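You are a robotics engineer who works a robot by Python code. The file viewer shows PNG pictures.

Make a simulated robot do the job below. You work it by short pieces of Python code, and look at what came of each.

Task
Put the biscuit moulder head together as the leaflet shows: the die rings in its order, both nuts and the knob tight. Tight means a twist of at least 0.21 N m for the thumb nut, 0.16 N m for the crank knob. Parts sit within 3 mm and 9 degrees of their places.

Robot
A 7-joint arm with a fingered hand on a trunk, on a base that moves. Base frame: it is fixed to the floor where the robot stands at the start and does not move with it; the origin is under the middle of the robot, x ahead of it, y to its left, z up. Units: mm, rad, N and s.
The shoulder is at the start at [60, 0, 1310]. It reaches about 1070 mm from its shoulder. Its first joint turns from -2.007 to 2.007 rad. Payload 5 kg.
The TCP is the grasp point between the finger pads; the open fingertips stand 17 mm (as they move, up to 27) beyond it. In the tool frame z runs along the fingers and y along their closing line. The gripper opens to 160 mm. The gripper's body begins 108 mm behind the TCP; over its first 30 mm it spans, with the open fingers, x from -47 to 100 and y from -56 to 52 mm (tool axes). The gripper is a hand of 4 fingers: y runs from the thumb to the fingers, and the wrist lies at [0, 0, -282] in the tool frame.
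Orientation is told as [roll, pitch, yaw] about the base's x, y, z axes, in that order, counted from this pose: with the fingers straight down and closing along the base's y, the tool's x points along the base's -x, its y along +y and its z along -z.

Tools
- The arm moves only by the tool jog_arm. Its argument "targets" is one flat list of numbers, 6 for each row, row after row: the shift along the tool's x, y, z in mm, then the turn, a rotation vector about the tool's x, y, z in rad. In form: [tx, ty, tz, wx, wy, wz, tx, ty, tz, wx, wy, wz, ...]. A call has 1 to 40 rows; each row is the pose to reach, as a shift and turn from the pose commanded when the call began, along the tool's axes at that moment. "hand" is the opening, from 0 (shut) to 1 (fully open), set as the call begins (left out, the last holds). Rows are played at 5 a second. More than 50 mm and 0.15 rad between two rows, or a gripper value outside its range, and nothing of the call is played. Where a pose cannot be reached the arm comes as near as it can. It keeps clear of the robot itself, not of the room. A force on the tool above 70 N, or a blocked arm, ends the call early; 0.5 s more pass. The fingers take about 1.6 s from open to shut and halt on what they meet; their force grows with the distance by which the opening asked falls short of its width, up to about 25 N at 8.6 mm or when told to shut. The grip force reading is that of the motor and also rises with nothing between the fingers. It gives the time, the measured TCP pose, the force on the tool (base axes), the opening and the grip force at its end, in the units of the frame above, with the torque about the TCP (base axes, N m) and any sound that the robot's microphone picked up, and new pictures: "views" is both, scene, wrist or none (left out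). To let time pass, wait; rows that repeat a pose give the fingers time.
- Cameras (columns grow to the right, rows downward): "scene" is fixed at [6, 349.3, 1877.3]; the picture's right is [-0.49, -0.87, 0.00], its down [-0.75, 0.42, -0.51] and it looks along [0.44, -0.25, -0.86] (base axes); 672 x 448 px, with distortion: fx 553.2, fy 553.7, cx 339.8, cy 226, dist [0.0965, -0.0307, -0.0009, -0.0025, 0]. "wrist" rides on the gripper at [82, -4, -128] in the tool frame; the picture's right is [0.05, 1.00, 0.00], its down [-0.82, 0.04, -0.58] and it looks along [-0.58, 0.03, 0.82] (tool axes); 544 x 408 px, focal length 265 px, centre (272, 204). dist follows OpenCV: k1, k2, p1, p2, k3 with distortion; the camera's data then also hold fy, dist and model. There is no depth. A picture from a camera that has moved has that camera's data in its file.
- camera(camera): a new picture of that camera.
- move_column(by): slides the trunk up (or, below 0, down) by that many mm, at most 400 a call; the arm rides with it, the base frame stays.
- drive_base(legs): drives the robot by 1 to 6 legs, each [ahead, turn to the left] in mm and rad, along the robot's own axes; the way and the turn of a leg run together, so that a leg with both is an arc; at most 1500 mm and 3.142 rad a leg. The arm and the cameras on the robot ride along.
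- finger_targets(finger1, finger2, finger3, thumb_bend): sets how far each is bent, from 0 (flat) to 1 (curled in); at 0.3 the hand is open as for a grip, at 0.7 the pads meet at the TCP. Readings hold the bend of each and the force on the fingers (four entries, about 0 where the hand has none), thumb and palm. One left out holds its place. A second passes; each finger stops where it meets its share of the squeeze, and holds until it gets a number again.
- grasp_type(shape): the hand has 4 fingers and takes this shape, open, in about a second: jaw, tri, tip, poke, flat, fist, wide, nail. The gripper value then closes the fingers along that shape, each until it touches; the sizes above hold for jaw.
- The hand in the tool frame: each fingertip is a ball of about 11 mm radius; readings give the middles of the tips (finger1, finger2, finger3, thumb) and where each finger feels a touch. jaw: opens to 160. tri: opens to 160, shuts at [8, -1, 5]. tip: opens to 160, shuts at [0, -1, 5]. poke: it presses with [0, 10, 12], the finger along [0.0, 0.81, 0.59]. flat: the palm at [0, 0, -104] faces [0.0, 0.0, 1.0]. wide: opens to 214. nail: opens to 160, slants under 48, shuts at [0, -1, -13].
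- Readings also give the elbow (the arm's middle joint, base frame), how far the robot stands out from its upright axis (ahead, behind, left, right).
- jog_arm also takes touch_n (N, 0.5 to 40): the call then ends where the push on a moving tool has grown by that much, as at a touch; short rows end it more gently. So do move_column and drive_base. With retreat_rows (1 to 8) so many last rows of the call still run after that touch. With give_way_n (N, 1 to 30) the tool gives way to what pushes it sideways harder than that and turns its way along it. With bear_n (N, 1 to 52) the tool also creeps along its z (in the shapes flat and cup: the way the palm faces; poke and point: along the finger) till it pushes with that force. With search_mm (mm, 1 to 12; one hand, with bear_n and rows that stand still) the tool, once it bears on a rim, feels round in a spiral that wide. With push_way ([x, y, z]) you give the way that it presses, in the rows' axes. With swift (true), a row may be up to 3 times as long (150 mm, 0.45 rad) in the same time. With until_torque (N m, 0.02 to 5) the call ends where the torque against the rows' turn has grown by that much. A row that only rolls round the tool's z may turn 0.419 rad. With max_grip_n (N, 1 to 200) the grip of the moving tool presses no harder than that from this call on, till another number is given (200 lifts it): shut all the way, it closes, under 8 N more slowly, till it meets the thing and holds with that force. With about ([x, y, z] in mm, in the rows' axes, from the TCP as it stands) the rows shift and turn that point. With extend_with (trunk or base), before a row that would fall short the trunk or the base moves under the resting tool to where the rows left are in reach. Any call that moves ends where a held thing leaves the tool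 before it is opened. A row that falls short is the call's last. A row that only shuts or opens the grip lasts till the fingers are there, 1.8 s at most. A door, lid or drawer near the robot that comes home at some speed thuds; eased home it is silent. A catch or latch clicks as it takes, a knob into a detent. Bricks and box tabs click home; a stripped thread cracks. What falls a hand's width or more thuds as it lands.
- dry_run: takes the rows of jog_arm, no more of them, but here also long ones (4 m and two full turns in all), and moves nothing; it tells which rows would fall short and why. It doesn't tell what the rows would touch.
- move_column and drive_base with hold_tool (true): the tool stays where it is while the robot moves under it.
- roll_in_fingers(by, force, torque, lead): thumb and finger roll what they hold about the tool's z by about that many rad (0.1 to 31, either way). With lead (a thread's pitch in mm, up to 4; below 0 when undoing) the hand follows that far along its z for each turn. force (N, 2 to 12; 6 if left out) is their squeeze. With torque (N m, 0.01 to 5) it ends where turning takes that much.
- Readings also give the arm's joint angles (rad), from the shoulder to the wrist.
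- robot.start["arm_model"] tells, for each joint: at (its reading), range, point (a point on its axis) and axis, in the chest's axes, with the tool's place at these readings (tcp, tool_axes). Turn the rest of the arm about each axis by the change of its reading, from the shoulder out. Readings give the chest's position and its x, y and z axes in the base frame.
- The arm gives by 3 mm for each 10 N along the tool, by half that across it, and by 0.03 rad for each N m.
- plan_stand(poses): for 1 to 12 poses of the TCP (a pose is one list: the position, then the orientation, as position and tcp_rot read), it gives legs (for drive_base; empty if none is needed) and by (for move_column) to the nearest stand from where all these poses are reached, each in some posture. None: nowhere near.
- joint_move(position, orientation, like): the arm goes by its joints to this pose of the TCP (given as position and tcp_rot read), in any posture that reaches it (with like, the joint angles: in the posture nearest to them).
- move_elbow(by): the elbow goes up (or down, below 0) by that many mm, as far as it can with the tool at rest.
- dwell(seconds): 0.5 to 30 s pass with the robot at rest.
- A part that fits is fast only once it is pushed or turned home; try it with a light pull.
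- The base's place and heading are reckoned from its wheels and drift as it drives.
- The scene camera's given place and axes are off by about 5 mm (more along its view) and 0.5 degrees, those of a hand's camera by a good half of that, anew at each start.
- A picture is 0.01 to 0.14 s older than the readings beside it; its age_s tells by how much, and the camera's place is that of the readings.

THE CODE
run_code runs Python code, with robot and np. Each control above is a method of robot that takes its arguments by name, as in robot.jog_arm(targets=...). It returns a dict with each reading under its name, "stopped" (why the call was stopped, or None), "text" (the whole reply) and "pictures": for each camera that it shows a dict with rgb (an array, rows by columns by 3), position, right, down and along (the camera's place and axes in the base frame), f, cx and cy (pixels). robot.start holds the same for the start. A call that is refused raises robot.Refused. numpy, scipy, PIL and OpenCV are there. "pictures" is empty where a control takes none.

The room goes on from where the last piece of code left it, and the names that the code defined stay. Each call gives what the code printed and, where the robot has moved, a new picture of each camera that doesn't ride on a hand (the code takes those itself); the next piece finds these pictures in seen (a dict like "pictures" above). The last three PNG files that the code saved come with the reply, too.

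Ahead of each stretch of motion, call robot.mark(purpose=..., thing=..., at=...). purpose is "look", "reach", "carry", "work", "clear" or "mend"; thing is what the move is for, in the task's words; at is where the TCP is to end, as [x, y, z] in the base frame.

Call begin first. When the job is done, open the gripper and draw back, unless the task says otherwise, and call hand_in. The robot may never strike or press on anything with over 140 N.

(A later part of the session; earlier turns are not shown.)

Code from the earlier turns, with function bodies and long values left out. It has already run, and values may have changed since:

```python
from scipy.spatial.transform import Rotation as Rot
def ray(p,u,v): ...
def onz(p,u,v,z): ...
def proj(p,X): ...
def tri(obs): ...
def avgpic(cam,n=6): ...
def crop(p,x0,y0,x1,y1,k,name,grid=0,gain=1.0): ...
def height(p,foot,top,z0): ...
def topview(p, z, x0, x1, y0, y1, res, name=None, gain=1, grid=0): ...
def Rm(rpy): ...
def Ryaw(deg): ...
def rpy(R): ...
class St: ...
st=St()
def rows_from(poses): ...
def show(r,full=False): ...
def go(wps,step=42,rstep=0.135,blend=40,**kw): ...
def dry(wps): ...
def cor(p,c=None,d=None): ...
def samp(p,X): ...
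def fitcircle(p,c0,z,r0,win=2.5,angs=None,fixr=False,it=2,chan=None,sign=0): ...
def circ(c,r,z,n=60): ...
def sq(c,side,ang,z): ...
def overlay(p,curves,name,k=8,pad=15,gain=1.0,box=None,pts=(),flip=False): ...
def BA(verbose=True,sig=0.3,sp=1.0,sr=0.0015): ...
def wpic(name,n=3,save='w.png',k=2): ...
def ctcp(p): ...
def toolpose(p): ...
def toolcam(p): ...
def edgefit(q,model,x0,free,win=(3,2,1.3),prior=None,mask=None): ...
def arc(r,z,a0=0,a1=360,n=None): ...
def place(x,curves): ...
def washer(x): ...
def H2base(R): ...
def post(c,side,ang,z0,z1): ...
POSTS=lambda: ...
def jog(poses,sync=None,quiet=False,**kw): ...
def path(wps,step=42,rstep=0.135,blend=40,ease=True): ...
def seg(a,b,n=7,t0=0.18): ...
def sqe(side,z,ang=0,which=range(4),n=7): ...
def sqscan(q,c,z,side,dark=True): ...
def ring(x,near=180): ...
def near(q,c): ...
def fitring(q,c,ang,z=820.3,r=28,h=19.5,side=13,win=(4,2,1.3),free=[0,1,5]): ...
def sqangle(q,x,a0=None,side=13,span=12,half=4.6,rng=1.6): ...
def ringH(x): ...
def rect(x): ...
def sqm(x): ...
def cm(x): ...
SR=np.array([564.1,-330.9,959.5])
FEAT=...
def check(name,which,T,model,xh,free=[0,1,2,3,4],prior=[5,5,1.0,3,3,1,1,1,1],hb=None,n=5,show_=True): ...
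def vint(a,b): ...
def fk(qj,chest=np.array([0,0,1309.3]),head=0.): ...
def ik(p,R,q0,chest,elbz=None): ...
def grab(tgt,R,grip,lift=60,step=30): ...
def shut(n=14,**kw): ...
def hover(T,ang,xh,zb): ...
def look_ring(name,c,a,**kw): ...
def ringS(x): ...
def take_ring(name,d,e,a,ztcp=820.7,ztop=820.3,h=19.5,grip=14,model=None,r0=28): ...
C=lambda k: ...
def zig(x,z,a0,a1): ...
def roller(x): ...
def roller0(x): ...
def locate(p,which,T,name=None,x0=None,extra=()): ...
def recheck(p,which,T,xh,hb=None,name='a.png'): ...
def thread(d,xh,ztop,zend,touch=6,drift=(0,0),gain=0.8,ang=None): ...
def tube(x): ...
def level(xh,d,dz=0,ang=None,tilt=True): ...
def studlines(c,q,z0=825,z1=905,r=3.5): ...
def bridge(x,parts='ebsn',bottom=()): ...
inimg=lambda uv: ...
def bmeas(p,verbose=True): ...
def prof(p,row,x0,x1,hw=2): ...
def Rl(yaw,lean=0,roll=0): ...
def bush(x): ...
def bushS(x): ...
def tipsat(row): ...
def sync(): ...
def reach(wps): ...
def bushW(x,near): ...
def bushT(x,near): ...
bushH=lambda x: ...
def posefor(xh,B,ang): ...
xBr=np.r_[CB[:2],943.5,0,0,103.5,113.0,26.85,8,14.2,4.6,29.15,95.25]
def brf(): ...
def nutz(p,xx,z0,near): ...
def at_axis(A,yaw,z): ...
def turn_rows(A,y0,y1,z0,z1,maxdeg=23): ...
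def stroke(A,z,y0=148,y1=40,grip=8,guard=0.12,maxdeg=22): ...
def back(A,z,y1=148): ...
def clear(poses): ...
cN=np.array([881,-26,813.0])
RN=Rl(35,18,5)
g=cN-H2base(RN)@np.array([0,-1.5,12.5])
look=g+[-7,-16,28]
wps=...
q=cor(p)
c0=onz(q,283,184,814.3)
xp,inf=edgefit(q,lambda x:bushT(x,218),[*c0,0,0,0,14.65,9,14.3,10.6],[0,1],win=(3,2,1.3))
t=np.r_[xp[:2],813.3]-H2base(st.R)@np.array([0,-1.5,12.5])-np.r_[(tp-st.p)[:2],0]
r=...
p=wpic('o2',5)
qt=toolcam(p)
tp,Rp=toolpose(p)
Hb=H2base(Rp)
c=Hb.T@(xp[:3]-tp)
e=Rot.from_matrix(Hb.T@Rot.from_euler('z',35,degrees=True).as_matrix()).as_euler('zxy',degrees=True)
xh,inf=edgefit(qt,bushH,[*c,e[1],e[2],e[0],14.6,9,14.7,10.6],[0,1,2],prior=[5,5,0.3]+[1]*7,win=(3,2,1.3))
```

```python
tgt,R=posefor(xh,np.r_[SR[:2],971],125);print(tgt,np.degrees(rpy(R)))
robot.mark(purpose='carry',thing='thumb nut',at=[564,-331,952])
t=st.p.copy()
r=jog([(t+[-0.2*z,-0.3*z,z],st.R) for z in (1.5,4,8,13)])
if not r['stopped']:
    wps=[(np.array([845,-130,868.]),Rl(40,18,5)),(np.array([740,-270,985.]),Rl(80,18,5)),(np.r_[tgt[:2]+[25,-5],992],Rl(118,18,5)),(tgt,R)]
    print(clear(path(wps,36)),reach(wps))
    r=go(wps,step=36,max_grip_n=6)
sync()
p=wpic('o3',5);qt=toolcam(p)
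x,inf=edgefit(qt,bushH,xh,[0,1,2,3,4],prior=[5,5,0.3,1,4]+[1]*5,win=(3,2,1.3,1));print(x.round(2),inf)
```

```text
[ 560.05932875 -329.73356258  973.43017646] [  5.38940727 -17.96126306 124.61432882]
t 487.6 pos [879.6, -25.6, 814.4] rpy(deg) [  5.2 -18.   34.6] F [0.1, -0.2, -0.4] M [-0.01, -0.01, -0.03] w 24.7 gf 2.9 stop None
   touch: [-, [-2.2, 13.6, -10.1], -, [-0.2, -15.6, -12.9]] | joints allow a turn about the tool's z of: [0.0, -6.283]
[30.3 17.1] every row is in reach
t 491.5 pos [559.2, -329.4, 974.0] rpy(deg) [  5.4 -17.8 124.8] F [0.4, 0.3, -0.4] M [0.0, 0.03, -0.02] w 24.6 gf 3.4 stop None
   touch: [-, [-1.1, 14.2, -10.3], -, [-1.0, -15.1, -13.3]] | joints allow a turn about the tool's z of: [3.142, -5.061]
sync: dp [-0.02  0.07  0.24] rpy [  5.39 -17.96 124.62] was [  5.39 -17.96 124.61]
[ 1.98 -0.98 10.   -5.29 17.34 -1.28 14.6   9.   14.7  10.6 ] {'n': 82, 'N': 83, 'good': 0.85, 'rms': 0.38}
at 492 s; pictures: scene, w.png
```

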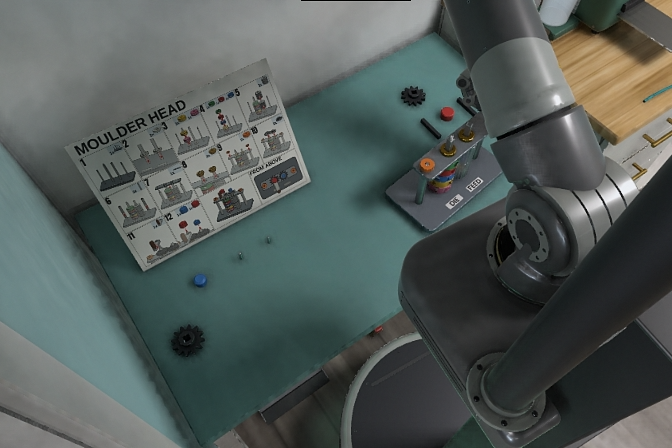

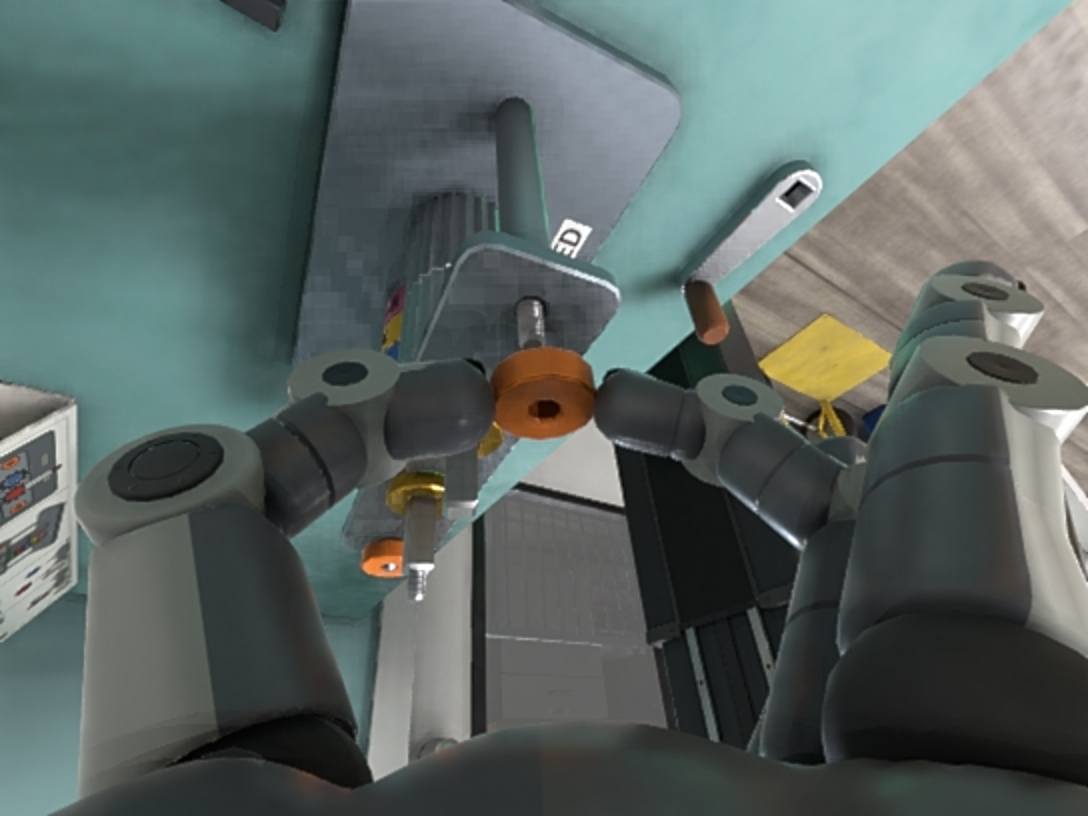

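```python
q=cor(p);tp,Rp=toolpose(p);Hb=H2base(Rp);print(tp-st.p)
x0=xh.copy();x0[2]=12.0
xh2,inf=edgefit(qt,bushH,x0,[0,1,3,4,6],prior=[5,5,0.3,1,4,1,0.3,1,1,1],win=(3,2,1.3,1));print(xh2.round(2),inf)
def studlines(S,z0,z1,r=3.9):
    o=q['position'];u=np.cross(S-o,[0,0,1]);u/=np.linalg.norm(u)
    return [seg(np.r_[S[:2],z0]+s_*r*u,np.r_[S[:2],z1]+s_*r*u,14,0) for s_ in(1,-1)]
cs=studlines(SR,946,957)+place(xBr,[seg([-100,s_*26.85,-0.7],[-62,s_*26.85,-0.7],20,0) for s_ in(1,-1)]+[seg([-113,-16,-0.8],[-113,16,-0.8],20,0),seg([-113,-16,-7.3],[-113,16,-7.3],20,0)])
xx,inf=edgefit(q,lambda x:[c+x[:3] for c in cs],[0,0,0],[0,1,2],win=(3,2,1.3),prior=[3,3,0.3])
W=tp+Hb@place(xh2,[np.array([[0,0,-xh2[8]]])])[0][0]
print(xx.round(2),inf,'err',(W-SR-xx).round(2),Rot.from_euler('z',-125,degrees=True).apply(W-SR-xx).round(2))
overlay(q,[c+xx for c in cs+[arc(4.6,0,0,360)+np.r_[SR[:2],943.5]]+FEAT['R']()+FEAT['t']()+FEAT['f']()]+[c@Hb.T+tp for c in bushH(xh2)],'a.png',k=6,box=(175,105,325,305),gain=1.2)
```

```text
[-0.98005168 -1.08086958 -0.06107111]
[ 0.59 -0.96 12.   -5.73 17.05 -1.28 14.25  9.   14.7  10.6 ] {'n': 83, 'N': 83, 'good': 0.81, 'rms': 0.41}
[-0.47  0.38 -0.01] {'n': 101, 'N': 108, 'good': 0.79, 'rms': 0.48} err [-1.12 -1.29 10.88] [-0.41  1.66 10.88]
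at 492 s; pictures: a.png
```

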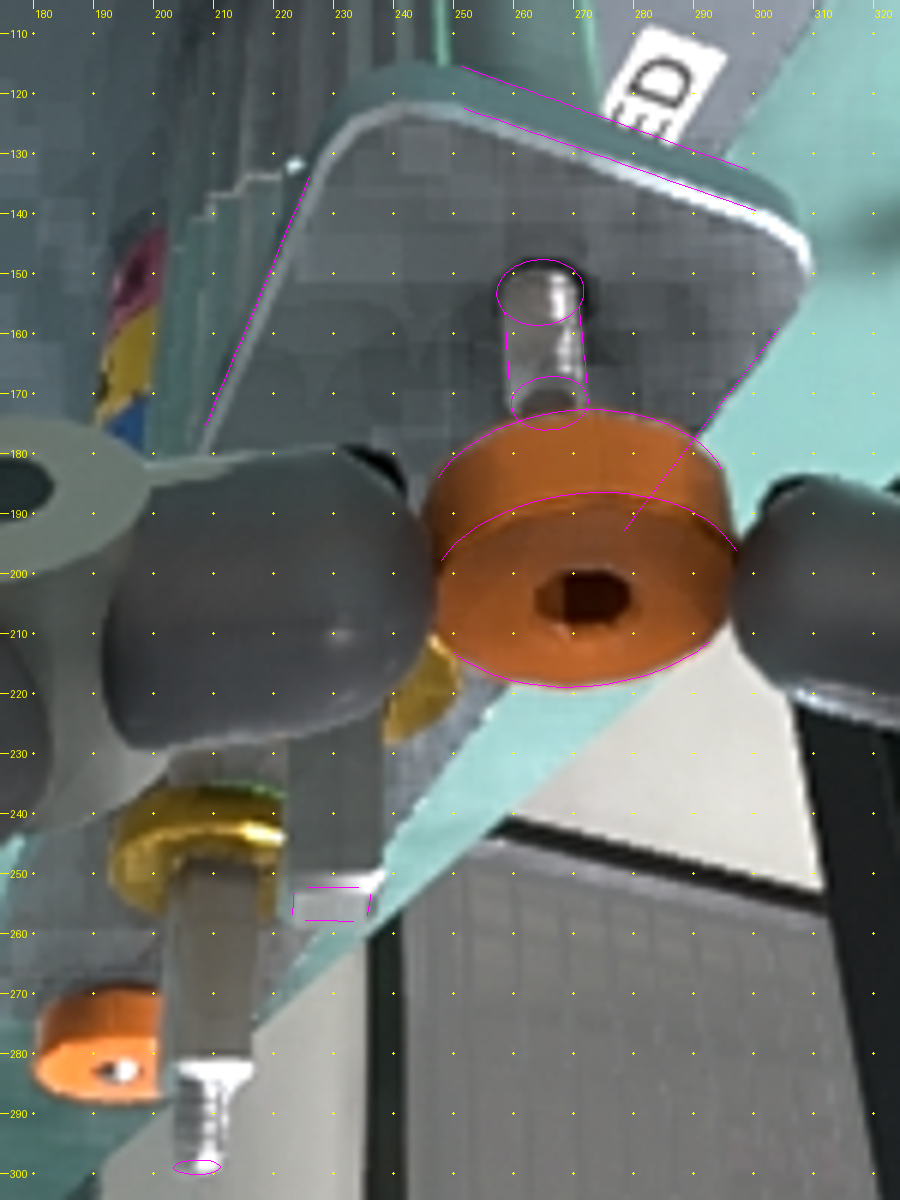

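```python
xh=xh2.copy();xh[3]=-5.5;xh[4]=17.3
B=st.p+H2base(st.R)@place(xh2,[np.array([[0,0,-14.7]])])[0][0]+[1.0,1.25,0]
t,R=posefor(xh,B,125);off=t[2]-B[2];print(t,B)
zs=[966,962.5,960.5,958.5,956,953.5,951.5,950,948.5]
r=jog([(np.r_[t[:2],z+off],R) for z in zs],touch_n=2.5)
sync();print('bottom z',st.p[2]-off,r['finger forces'])
p=wpic('o4',4);qt=toolcam(p)
x,inf=edgefit(qt,bushH,xh,[0,1,3,4],prior=[5,5,0.3,1,6]+[1]*5,win=(3,2,1.3,1));print(x.round(2),inf)
overlay(qt,bushH(x),'a.png',k=10,pad=20)
```

```text
[ 561.03933776 -328.2873007   973.64542933] [ 564.48784093 -329.48400272  970.43228045]
t 493.8 pos [561.5, -330.0, 954.2] rpy(deg) [  5.8 -17.1 124.7] F [-0.4, -1.5, -0.3] M [0.01, 0.0, -0.02] w 24.6 gf 2.9 stop stopped in row 9: the force on the tool changed by as much as was asked; the commanded pose now lies on the row's line, as far along as the tool got
   touch: [-, [-0.9, 14.2, -8.9], -, [-1.1, -16.1, -11.5]] | joints allow a turn about the tool's z of: [2.967, -5.061] | stopped in row 9: the force on the tool changed by as much as was asked; the commanded pose now lies on the row's line, as far along as the tool got
sync: dp [-0.14 -0.08  0.34] rpy [  5.76 -17.22 124.58] was [  5.76 -17.22 124.57]
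bottom z 951.3160070589965 [0.0, 3.2, 0.1, 0.0, 2.8, 0.0]
[-0.45 -1.07 12.   -6.02 15.83 -1.28 14.25  9.   14.7  10.6 ] {'n': 82, 'N': 83, 'good': 0.88, 'rms': 0.42}
at 494 s; pictures: scene, w.png, a.png
```

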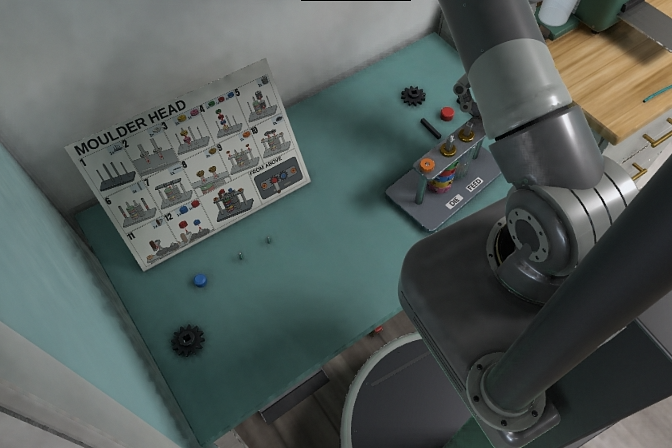

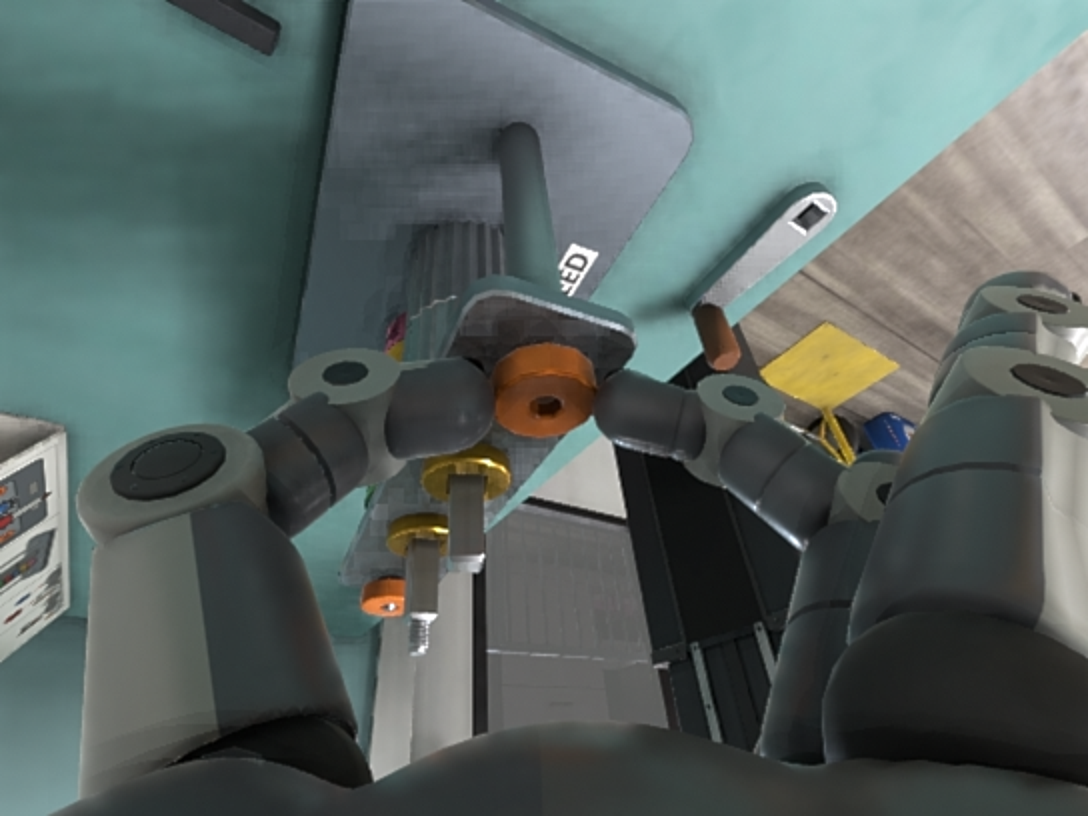

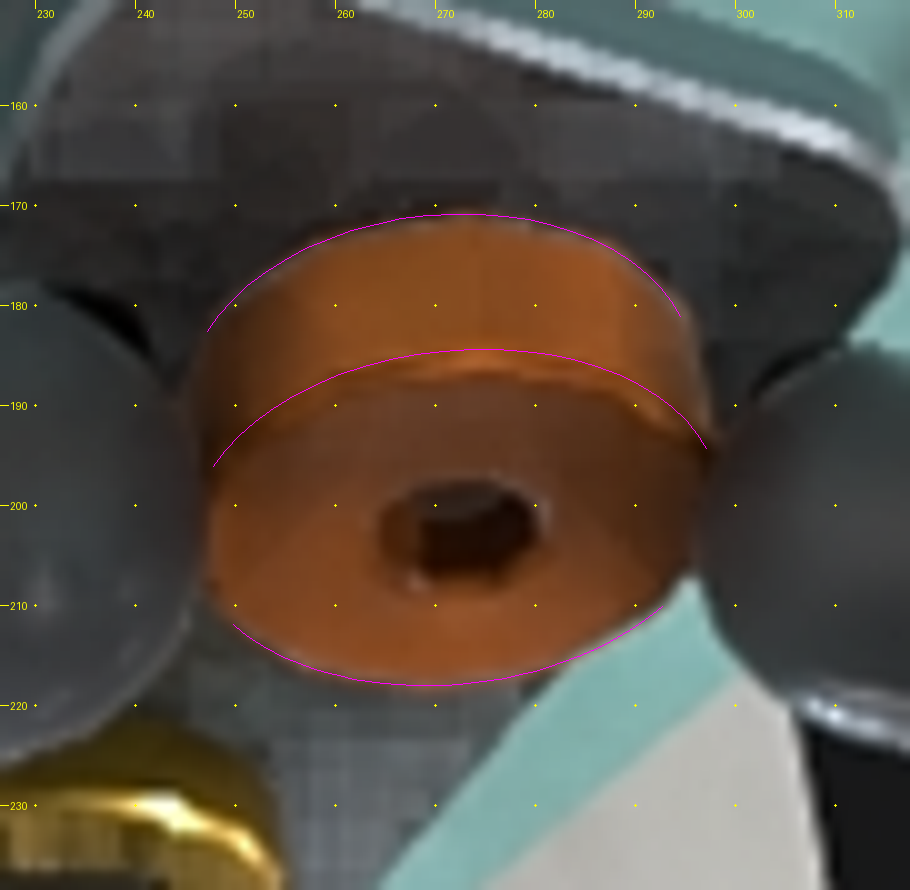

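```python
AR=np.array([564.0,-330.0]);zn=950.2
robot.mark(purpose='work',thing='thumb nut',at=[564,-331,945])
t,R=at_axis(AR,166,zn)
rows=[(st.p,st.R)]+path([(t,R)],step=20,rstep=0.14)
r=jog(rows,hand=0.235)
p=wpic('o5',4);qt=toolcam(p)
x,inf=edgefit(qt,bushH,[0,-1.5,15,0,0,0,14.55,9,14.7,10.6],[0,1],win=(4,2,1.3,1));print(x.round(2),inf,r['finger forces'])
print('axis',(st.p+H2base(st.R)@x[:3]).round(2))
```

```text
t 496.8 pos [565.7, -331.0, 950.6] rpy(deg) [  0.1  -0.1 166.2] F [-0.6, 0.1, 0.2] M [-0.01, 0.0, 0.01] w 37.1 gf 0.1 stop None
   joints allow a turn about the tool's z of: [3.316, -4.712]
[-0.36 -1.39 15.    0.    0.    0.   14.55  9.   14.7  10.6 ] {'n': 83, 'N': 83, 'good': 0.69, 'rms': 0.5} [0.0, 0.1, 0.1, 0.0, 0.0, 0.0]
axis [ 564.32 -330.19  965.2 ]
at 497 s; pictures: scene, w.png
```

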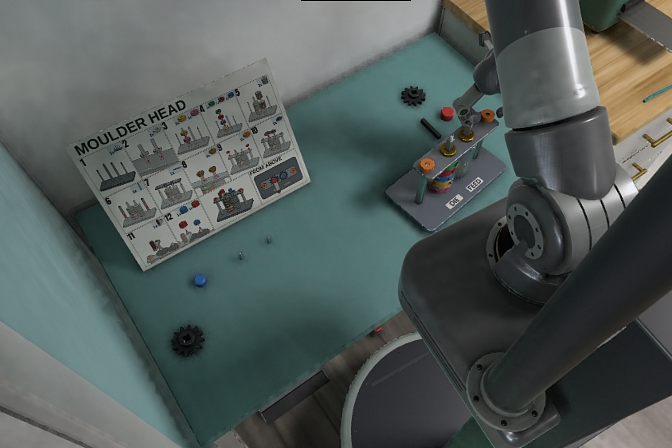

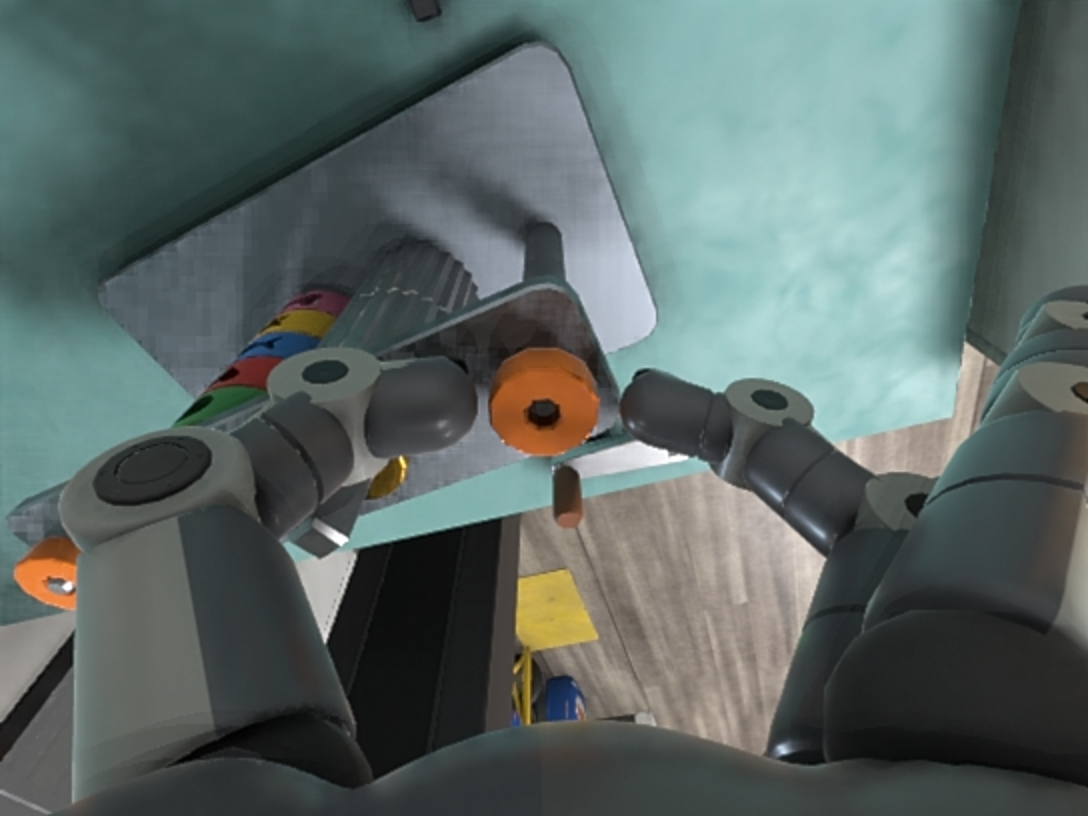

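```python
AR=np.array([564.1,-330.2]);zn=950.0
r=stroke(AR,zn,166,58);zn-=0.375
for k in range(7):
    if r['stopped'] or abs(r['moment'][2])>0.1 or np.linalg.norm(r['wrist_force'])>7: break
    rb=back(AR,zn,166)
    if rb['stopped'] or max(rb['finger forces'])>1: show(rb);break
    r=stroke(AR,zn,166,58);zn=max(zn-0.375,945.6)
p=wpic('o6',4);qt=toolcam(p)
x,inf=edgefit(qt,bushH,[0,-1.5,14.8,0,0,0,14.55,9,14.7,10.6],[1,2],win=(4,2,1.3,1));print(x.round(2),inf,zn)
```

```text
t 499.4 yaw 57.9 z 949.6 F [-1.2, 0.0, -0.2] M [-0.01, 0.06, 0.01] w 22.8 ff [0.0, 7.4, 0.0, 0.0, 6.8, 0.0] [None, [-0.1, 12.7, -12.5], None, [1.0, -15.9, -14.3]] None 
t 503.9 yaw 57.5 z 950.1 F [-2.6, 1.4, -0.8] M [0.0, -0.07, 0.03] w 23.8 ff [0.1, 8.0, 0.0, 0.0, 5.4, 0.0] [None, [-1.0, 13.2, -11.7], None, [2.1, -15.4, -14.0]] None 
t 508.5 yaw 57.4 z 948.6 F [-2.7, 0.9, 0.5] M [0.01, -0.06, 0.01] w 23.6 ff [0.0, 8.2, 0.0, 0.0, 5.1, 0.0] [None, [-1.0, 12.8, -12.8], None, [0.6, -15.6, -14.1]] None 
t 513.5 yaw 57.6 z 948.2 F [-3.7, 0.4, 0.1] M [0.0, -0.03, 0.04] w 23.7 ff [0.1, 8.1, 0.0, 0.0, 5.6, 0.0] [None, [0.7, 13.4, -11.5], None, [-1.7, -17.2, -14.2]] None 
t 518.6 yaw 57.6 z 947.6 F [-3.2, -0.5, 0.4] M [0.01, -0.01, 0.03] w 23.6 ff [0.1, 8.0, 0.0, 0.0, 5.6, 0.0] [None, [0.3, 13.7, -11.4], None, [0.2, -16.0, -13.7]] None 
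t 523.8 yaw 57.6 z 948.2 F [-4.1, -1.1, -1.2] M [0.04, -0.01, 0.03] w 23.5 ff [0.0, 8.2, 0.1, 0.0, 5.5, 0.1] [None, [0.7, 12.4, -10.6], None, [-0.6, -17.1, -14.0]] None 
t 529.6 yaw 57.4 z 947.6 F [-3.0, 1.1, -0.9] M [-0.02, -0.02, 0.02] w 23.6 ff [0.0, 8.0, 0.0, 0.1, 5.7, 0.0] [None, [-0.8, 13.1, -11.6], None, [0.0, -16.2, -14.0]] None 
t 534.4 yaw 57.8 z 946.8 F [-1.1, -0.8, -0.6] M [0.05, 0.01, 0.04] w 24.2 ff [0.0, 7.1, 0.1, 0.0, 6.5, 0.1] [None, [-1.3, 14.3, -12.3], None, [0.6, -16.0, -13.6]] None 
[ 0.   -1.61 15.15  0.    0.    0.   14.55  9.   14.7  10.6 ] {'n': 83, 'N': 83, 'good': 0.78, 'rms': 0.41} 947.0
at 534 s; pictures: scene, w.png
```

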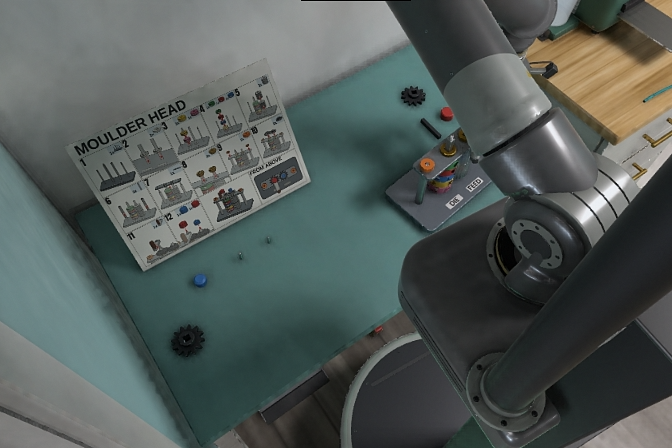

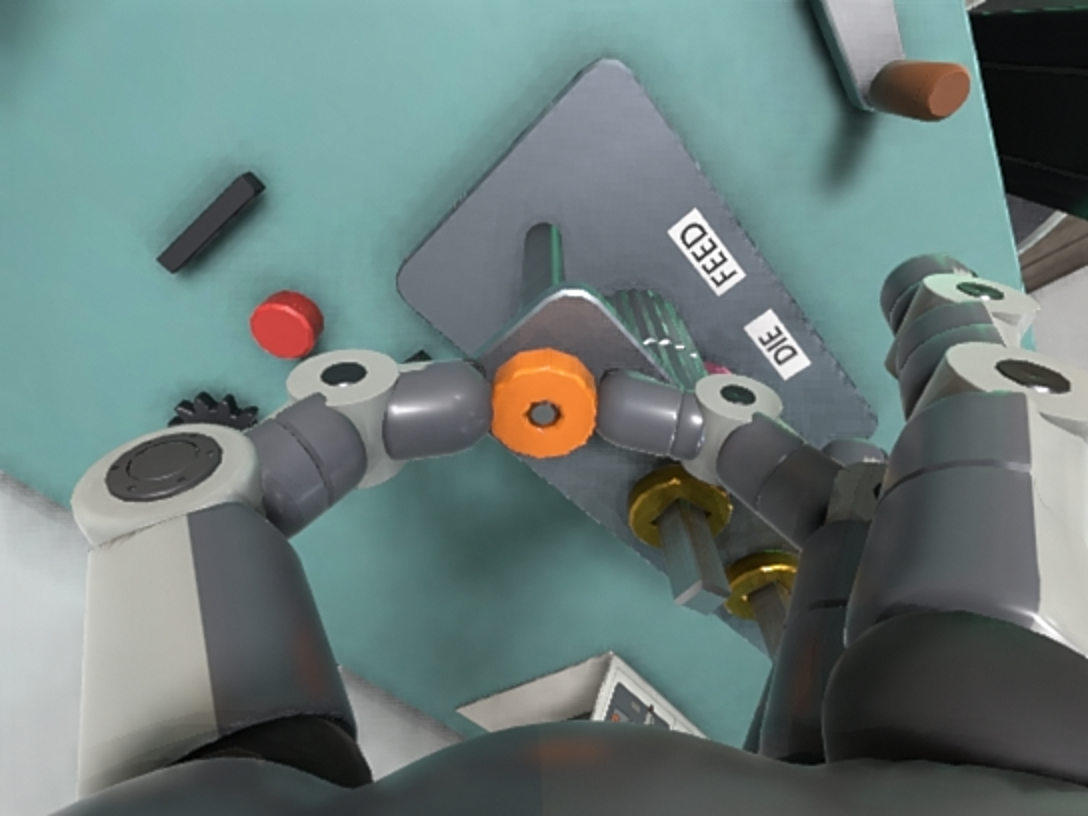

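```python
AR=np.array([563.7,-330.2])
for k in range(9):
    rb=back(AR,zn,166)
    if rb['stopped'] or max(rb['finger forces'])>1: show(rb);break
    r=stroke(AR,zn,166,58,grip=8 if k<5 else 14,guard=0.14);zn=max(zn-0.375,945.6)
    if r['stopped'] or abs(r['moment'][2])>0.1 or np.linalg.norm(r['wrist_force'])>8: break
p=wpic('o7',4,save=None);qt=toolcam(p)
x,inf=edgefit(qt,bushH,[0,-1.5,14,0,0,0,14.55,9,14.7,10.6],[1,2],win=(4,2,1.3,1));print(x.round(2),inf,zn)
crop(p,230,160,315,240,10,'a.png',0,1.1)
```

```text
t 539.0 yaw 57.5 z 946.7 F [-2.6, -0.4, -0.2] M [0.03, 0.0, 0.03] w 24.0 ff [0.0, 7.5, 0.0, 0.0, 6.2, 0.0] [None, [-1.8, 12.6, -12.1], None, [1.4, -15.7, -13.5]] None 
t 543.7 yaw 57.8 z 946.0 F [-2.1, -1.4, 1.6] M [0.06, 0.0, -0.02] w 23.8 ff [0.0, 7.0, 0.0, 0.1, 6.8, 0.0] [None, [1.1, 12.4, -11.4], None, [-1.2, -16.3, -13.9]] None 
t 548.7 yaw 57.7 z 945.7 F [-1.6, 1.0, 0.1] M [-0.04, -0.01, 0.03] w 24.1 ff [0.0, 7.1, 0.0, 0.0, 5.9, 0.1] [None, [-0.7, 13.3, -11.5], None, [0.8, -16.4, -13.0]] None 
t 553.5 yaw 57.6 z 945.7 F [-1.6, 1.1, -0.8] M [0.01, 0.0, 0.01] w 24.1 ff [0.0, 6.8, 0.0, 0.1, 5.8, 0.0] [None, [0.6, 13.2, -12.1], None, [-1.3, -15.7, -13.7]] None 
t 558.4 yaw 57.5 z 944.6 F [-3.0, -1.9, 1.7] M [0.03, 0.0, 0.05] w 24.1 ff [0.0, 7.4, 0.0, 0.0, 6.7, 0.0] [None, [-1.6, 13.1, -11.7], None, [0.8, -15.3, -14.2]] None 
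t 563.1 yaw 57.5 z 945.6 F [-1.9, -2.3, 0.0] M [0.03, 0.03, 0.03] w 23.1 ff [0.0, 11.7, 0.0, 0.0, 11.4, 0.0] [None, [-0.7, 13.1, -11.7], None, [0.1, -16.0, -14.0]] None 
t 568.5 yaw 58.5 z 944.2 F [-0.8, 0.0, 0.1] M [-0.02, -0.03, 0.2] w 23.3 ff [0.0, 12.9, 0.0, 0.1, 12.1, 0.1] [None, [-1.2, 12.9, -12.2], None, [1.0, -15.9, -13.9]] stopped in row 6: the torque grew by the amount asked; the commanded pose is now the measured one 
sync: dp [ 0.52  0.82 -0.12] rpy [-0.05 -0.3  58.15] was [ 0.    0.   58.54]
[ 0.   -1.55 12.96  0.    0.    0.   14.55  9.   14.7  10.6 ] {'n': 83, 'N': 83, 'good': 0.65, 'rms': 0.52} 945.6
at 568 s; pictures: scene, a.png
```

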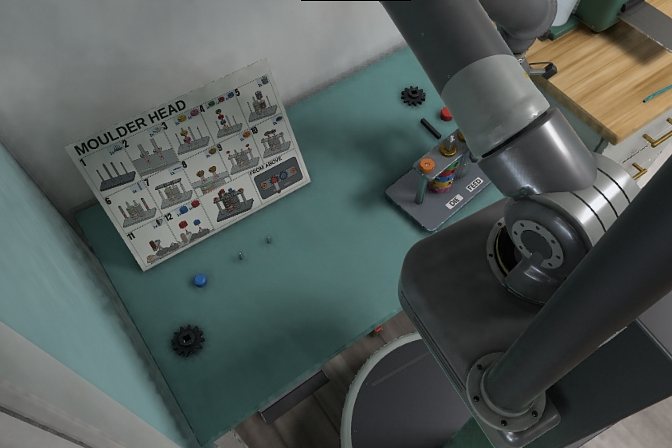

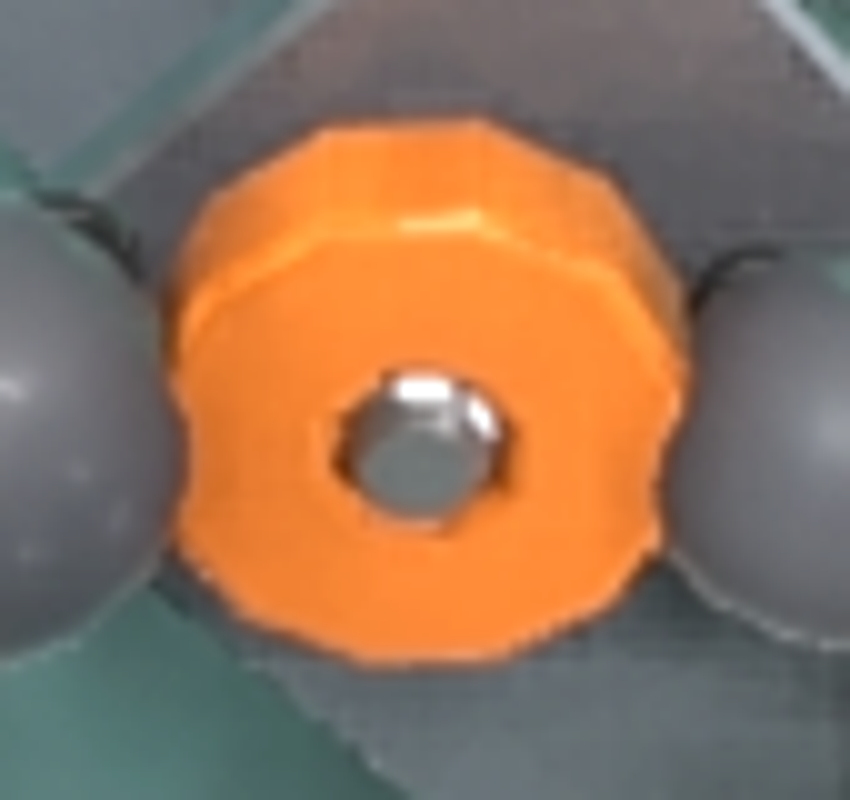

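```python
AR=np.array([563.9,-330.3]);zn=945.0
rb=back(AR,zn,122)
r=stroke(AR,zn,122,62,grip=22,guard=0.31,maxdeg=4)
print(r['text'])
p=wpic('o8',4,save=None)
crop(p,230,160,315,240,10,'a.png',0,1.1)
```

```text
t 573.3 yaw 108.3 z 943.8 F [-0.3, -0.6, -0.2] M [-0.03, 0.0, 0.2] w 22.7 ff [0.1, 20.0, 0.0, 0.0, 19.2, 0.1] [None, [-0.9, 13.1, -11.7], None, [1.2, -16.2, -14.9]] stopped in row 6: the torque grew by the amount asked; the commanded pose is now the measured one 
sync: dp [ 0.68  0.11 -0.34] rpy [  0.03  -0.02 107.7 ] was [  0.    0.  108.3]
t: 573.3
position: [562.6, -330.7, 943.8]
tcp_rot: [0.0, -0.001, 1.89]
wrist_force: [-0.3, -0.6, -0.2]
moment: [-0.03, 0.0, 0.2]
gripper_width: 22.7
finger_force: 21.8
shape: nail
bend: [0.27, 0.71, 0.27, 0.54]
finger forces: [0.1, 20.0, 0.0, 0.0, 19.2, 0.1]
fingertips: [[29.8, 95.2, 4.5], [-0.3, 21.4, -11.7], [-30.1, 94.9, 4.5], [0.8, -26.4, -13.0]]
touch: [-, [-0.9, 13.1, -11.7], -, [1.2, -16.2, -14.9]]
joint angles: [-0.099, 0.991, -0.852, 2.021, 0.96, 0.869, 1.068]
elbow: [514.8, -55.2, 1504.4]
joints allow a turn about the tool's z of: [2.269, -5.76]
trunk travel left (down, up): [-924.0, 66.0]
robot x, y, heading: [115.2, -60.2, 0.005]
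stands out: [538.0, 302.0, 345.0, 375.0]
chest position: [114.8, -60.4, 1315.3]
chest axes: [[1.0, 0.0017, 0.0], [-0.0017, 1.0, 0.0001], [0.0, -0.0001, 1.0]]
stopped in row 6: the torque grew by the amount asked; the commanded pose is now the measured one
at 573 s; pictures: scene, a.png
```

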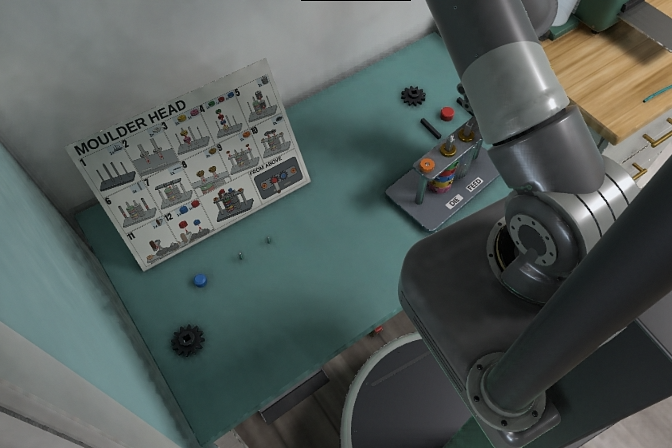

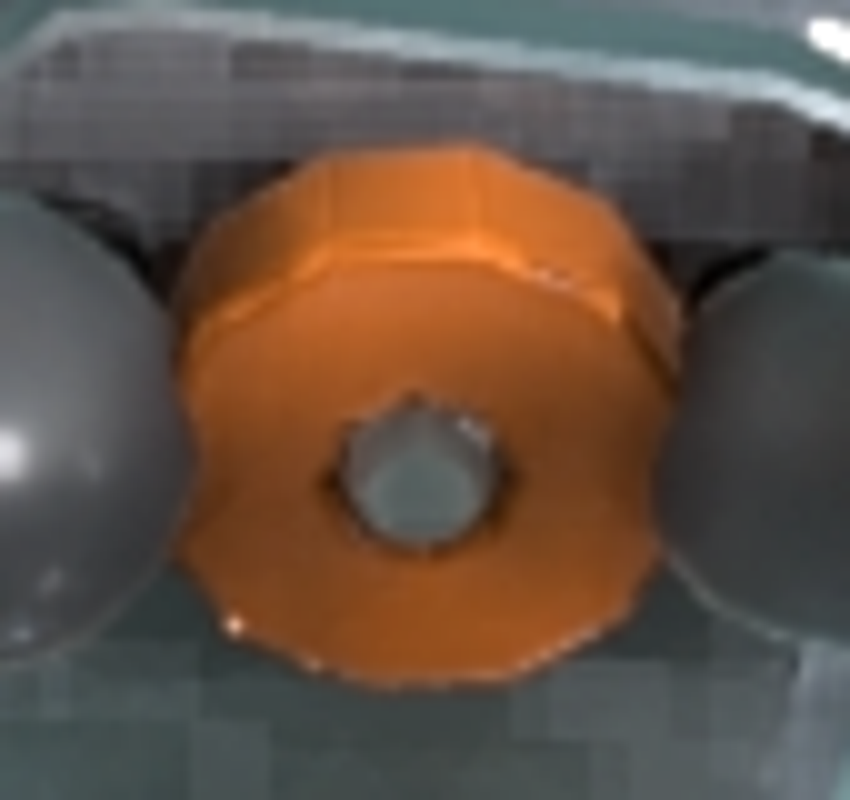

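```python
y0=np.degrees(rpy(st.R)[2])
r=jog(turn_rows(AR,y0,y0-4,st.p[2],st.p[2],1.4),until_torque=0.18,quiet=False)
sync()
s=avgpic('scene',6); qs=cor(s)
crop(s,392,78,470,145,13,'a.png',0,2.0)
print(sqscan(qs,[807.6,-319],818.5,13))
```

```text
t 574.2 pos [563.8, -331.1, 943.8] rpy(deg) [  0.1   0.1 104.3] F [3.2, 0.5, 0.9] M [-0.03, 0.02, 0.41] w 22.7 gf 22.2 stop None
   touch: [-, [-2.3, 13.2, -12.4], -, [0.9, -16.3, -14.2]] | joints allow a turn about the tool's z of: [2.094, -5.934]
sync: dp [-0.02 -0.14  0.15] rpy [ -0.   -0.  103.7] was [  0.    0.  103.7]
[   0.92  -22.    807.3  -318.8 ]
at 574 s; pictures: scene, a.png
```

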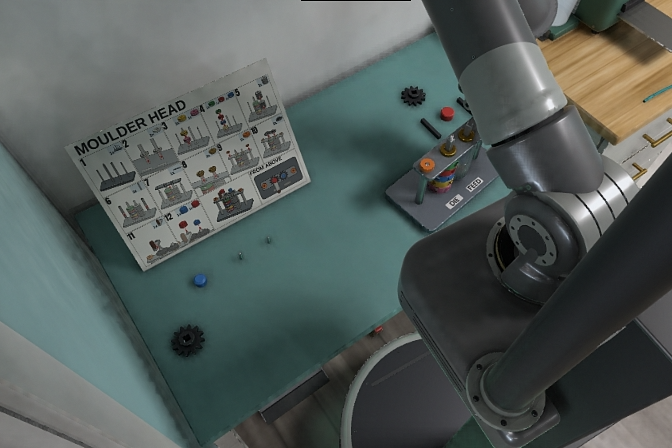

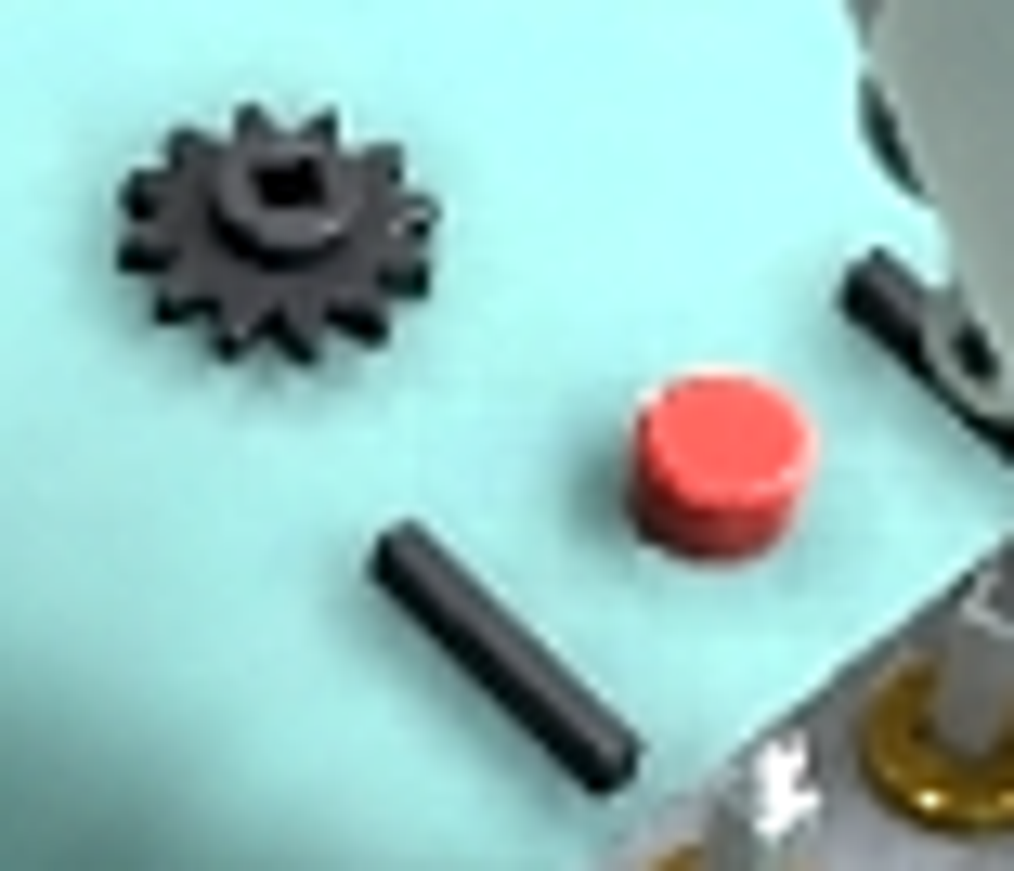

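```python
robot.mark(purpose='clear',thing='thumb nut',at=[566,-332,1005])
r=jog([(st.p,st.R)],hand=0.225)
robot.mark(purpose='reach',thing='gear',at=[807,-319,809])
wps=[(np.array([564,-331,1010.]),Ryaw(103)),(np.array([710,-330,1000.]),Ryaw(85)),(np.array([795,-322,890.]),Ryaw(50)),(np.array([805,-319,845.]),Ryaw(45))]
print(reach(wps))
r=go(wps)
p=wpic('g1',6)
crop(p,215,115,330,230,9,'a.png',5,2.2)
```

```text
t 575.7 pos [563.5, -331.4, 943.6] rpy(deg) [  0.1   0.1 103.8] F [0.5, 0.7, -0.7] M [-0.03, 0.01, 0.04] w 36.9 gf 0.0 stop None
   mean force: [0.88, 0.33, 0.71] | joints allow a turn about the tool's z of: [2.094, -5.934]
every row is in reach
t 578.8 pos [804.4, -319.3, 845.5] rpy(deg) [ 0.3 -0.2 45. ] F [-0.7, 0.8, 0.8] M [0.03, 0.02, 0.0] w 36.5 gf 0.0 stop None
   joints allow a turn about the tool's z of: [0.524, -6.283]
at 579 s; pictures: scene, w.png, a.png
```

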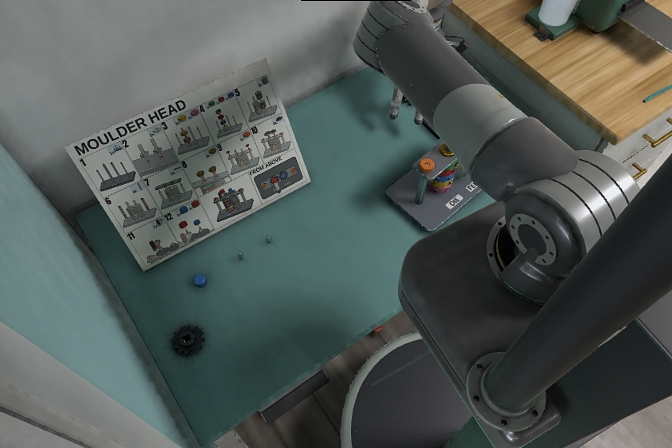

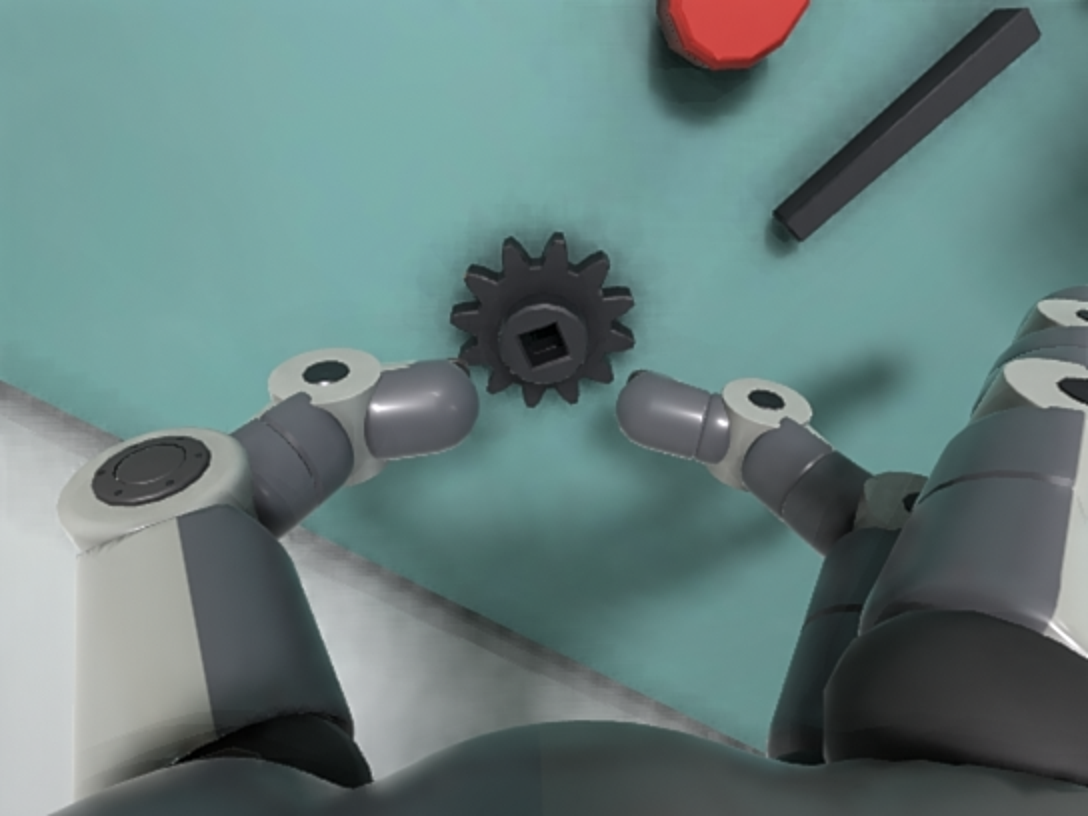

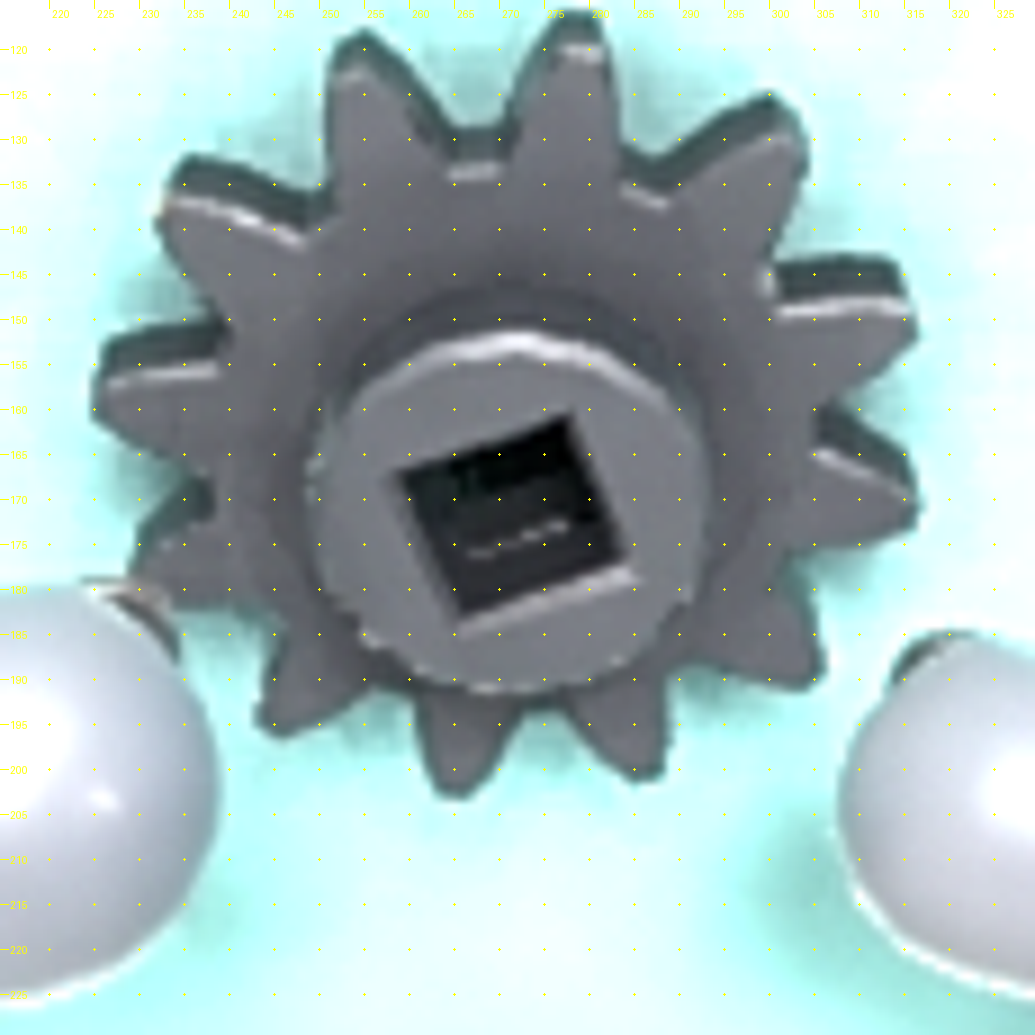

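```python
q=cor(p);tp,Rp=toolpose(p);print(tp-st.p)
def tooth(rt,rr,wt,wr,a,z):
    P=np.array([[rr,-wr],[(rr+rt)/2,-(wr+wt)/2-0.35],[rt,-wt],[rt,wt],[(rr+rt)/2,(wr+wt)/2+0.35],[rr,wr]]);c,s_=np.cos(np.radians(a)),np.sin(np.radians(a))
    P=np.c_[P@np.array([[c,s_],[-s_,c]]),np.full(6,z)]
    return [np.vstack([np.linspace(P[0],P[1],4)[1:],np.linspace(P[1],P[2],4)[1:-1]]),np.linspace(P[2],P[3],5)[1:-1],np.vstack([np.linspace(P[3],P[4],4)[1:],np.linspace(P[4],P[5],4)[1:-1]])]
def gearM(x,near,ref,skip=lambda a:False,hub=True):
    """x: pose, hub r, 13, H, disc depth, tip r, root r, tip half, root half, phase; ref = start angle for choosing edges"""
    cs=[]
    if hub: cs+=[arc(x[6],-0.7,near-ref+125,near-ref+235,25),arc(x[6],-0.7,near-ref-55,near-ref+55,25)]
    for k in range(12):
        a=ref+30*k
        if skip((a-near+180)%360-180): continue
        top=tooth(x[10],x[11],x[12],x[13],30*k+x[14],-x[9]-0.5);bot=tooth(x[10],x[11],x[12],x[13],30*k+x[14],-x[8]+0.5)
        for j,na in enumerate((a-70,a,a+70)):
            cs.append(bot[j] if np.cos(np.radians(na-near))>0 else top[j])
    return place(x,cs)
sc=sqscan(q,onz(q,271,172,818.7),818.7,13);print(sc)
x0=np.array([sc[2],sc[3],818.7,0,0,sc[1],14.7,13,18.7,10,32.5,23.3,1.5,4.3,0])
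xp,inf=edgefit(q,lambda x:gearM(x,225,sc[1]),x0,[0,1,5,6,9,10,12,13],win=(3,2,1.3,1));print(xp.round(2),inf)
print(sqangle(q,xp,sc[1]))
overlay(q,gearM(xp,225,sc[1])+place(xp,sqe(13,-0.7)+[arc(xp[6],-xp[9],0,360)]),'a.png',k=9,gain=2.0,pad=8)
```

```text
[ 0.15272607 -0.45676302 -1.33726231]
[   0.89  -23.    806.56 -320.11]
[ 806.94 -319.9   818.7     0.      0.    -20.93   14.76   13.     18.7     9.8    31.97   23.3     1.63    4.64    0.  ] {'n': 200, 'N': 206, 'good': 0.94, 'rms': 0.28}
(np.float64(-21.0), [-21.0, -19.5, -18.0, -23.5])
at 579 s; pictures: a.png
```

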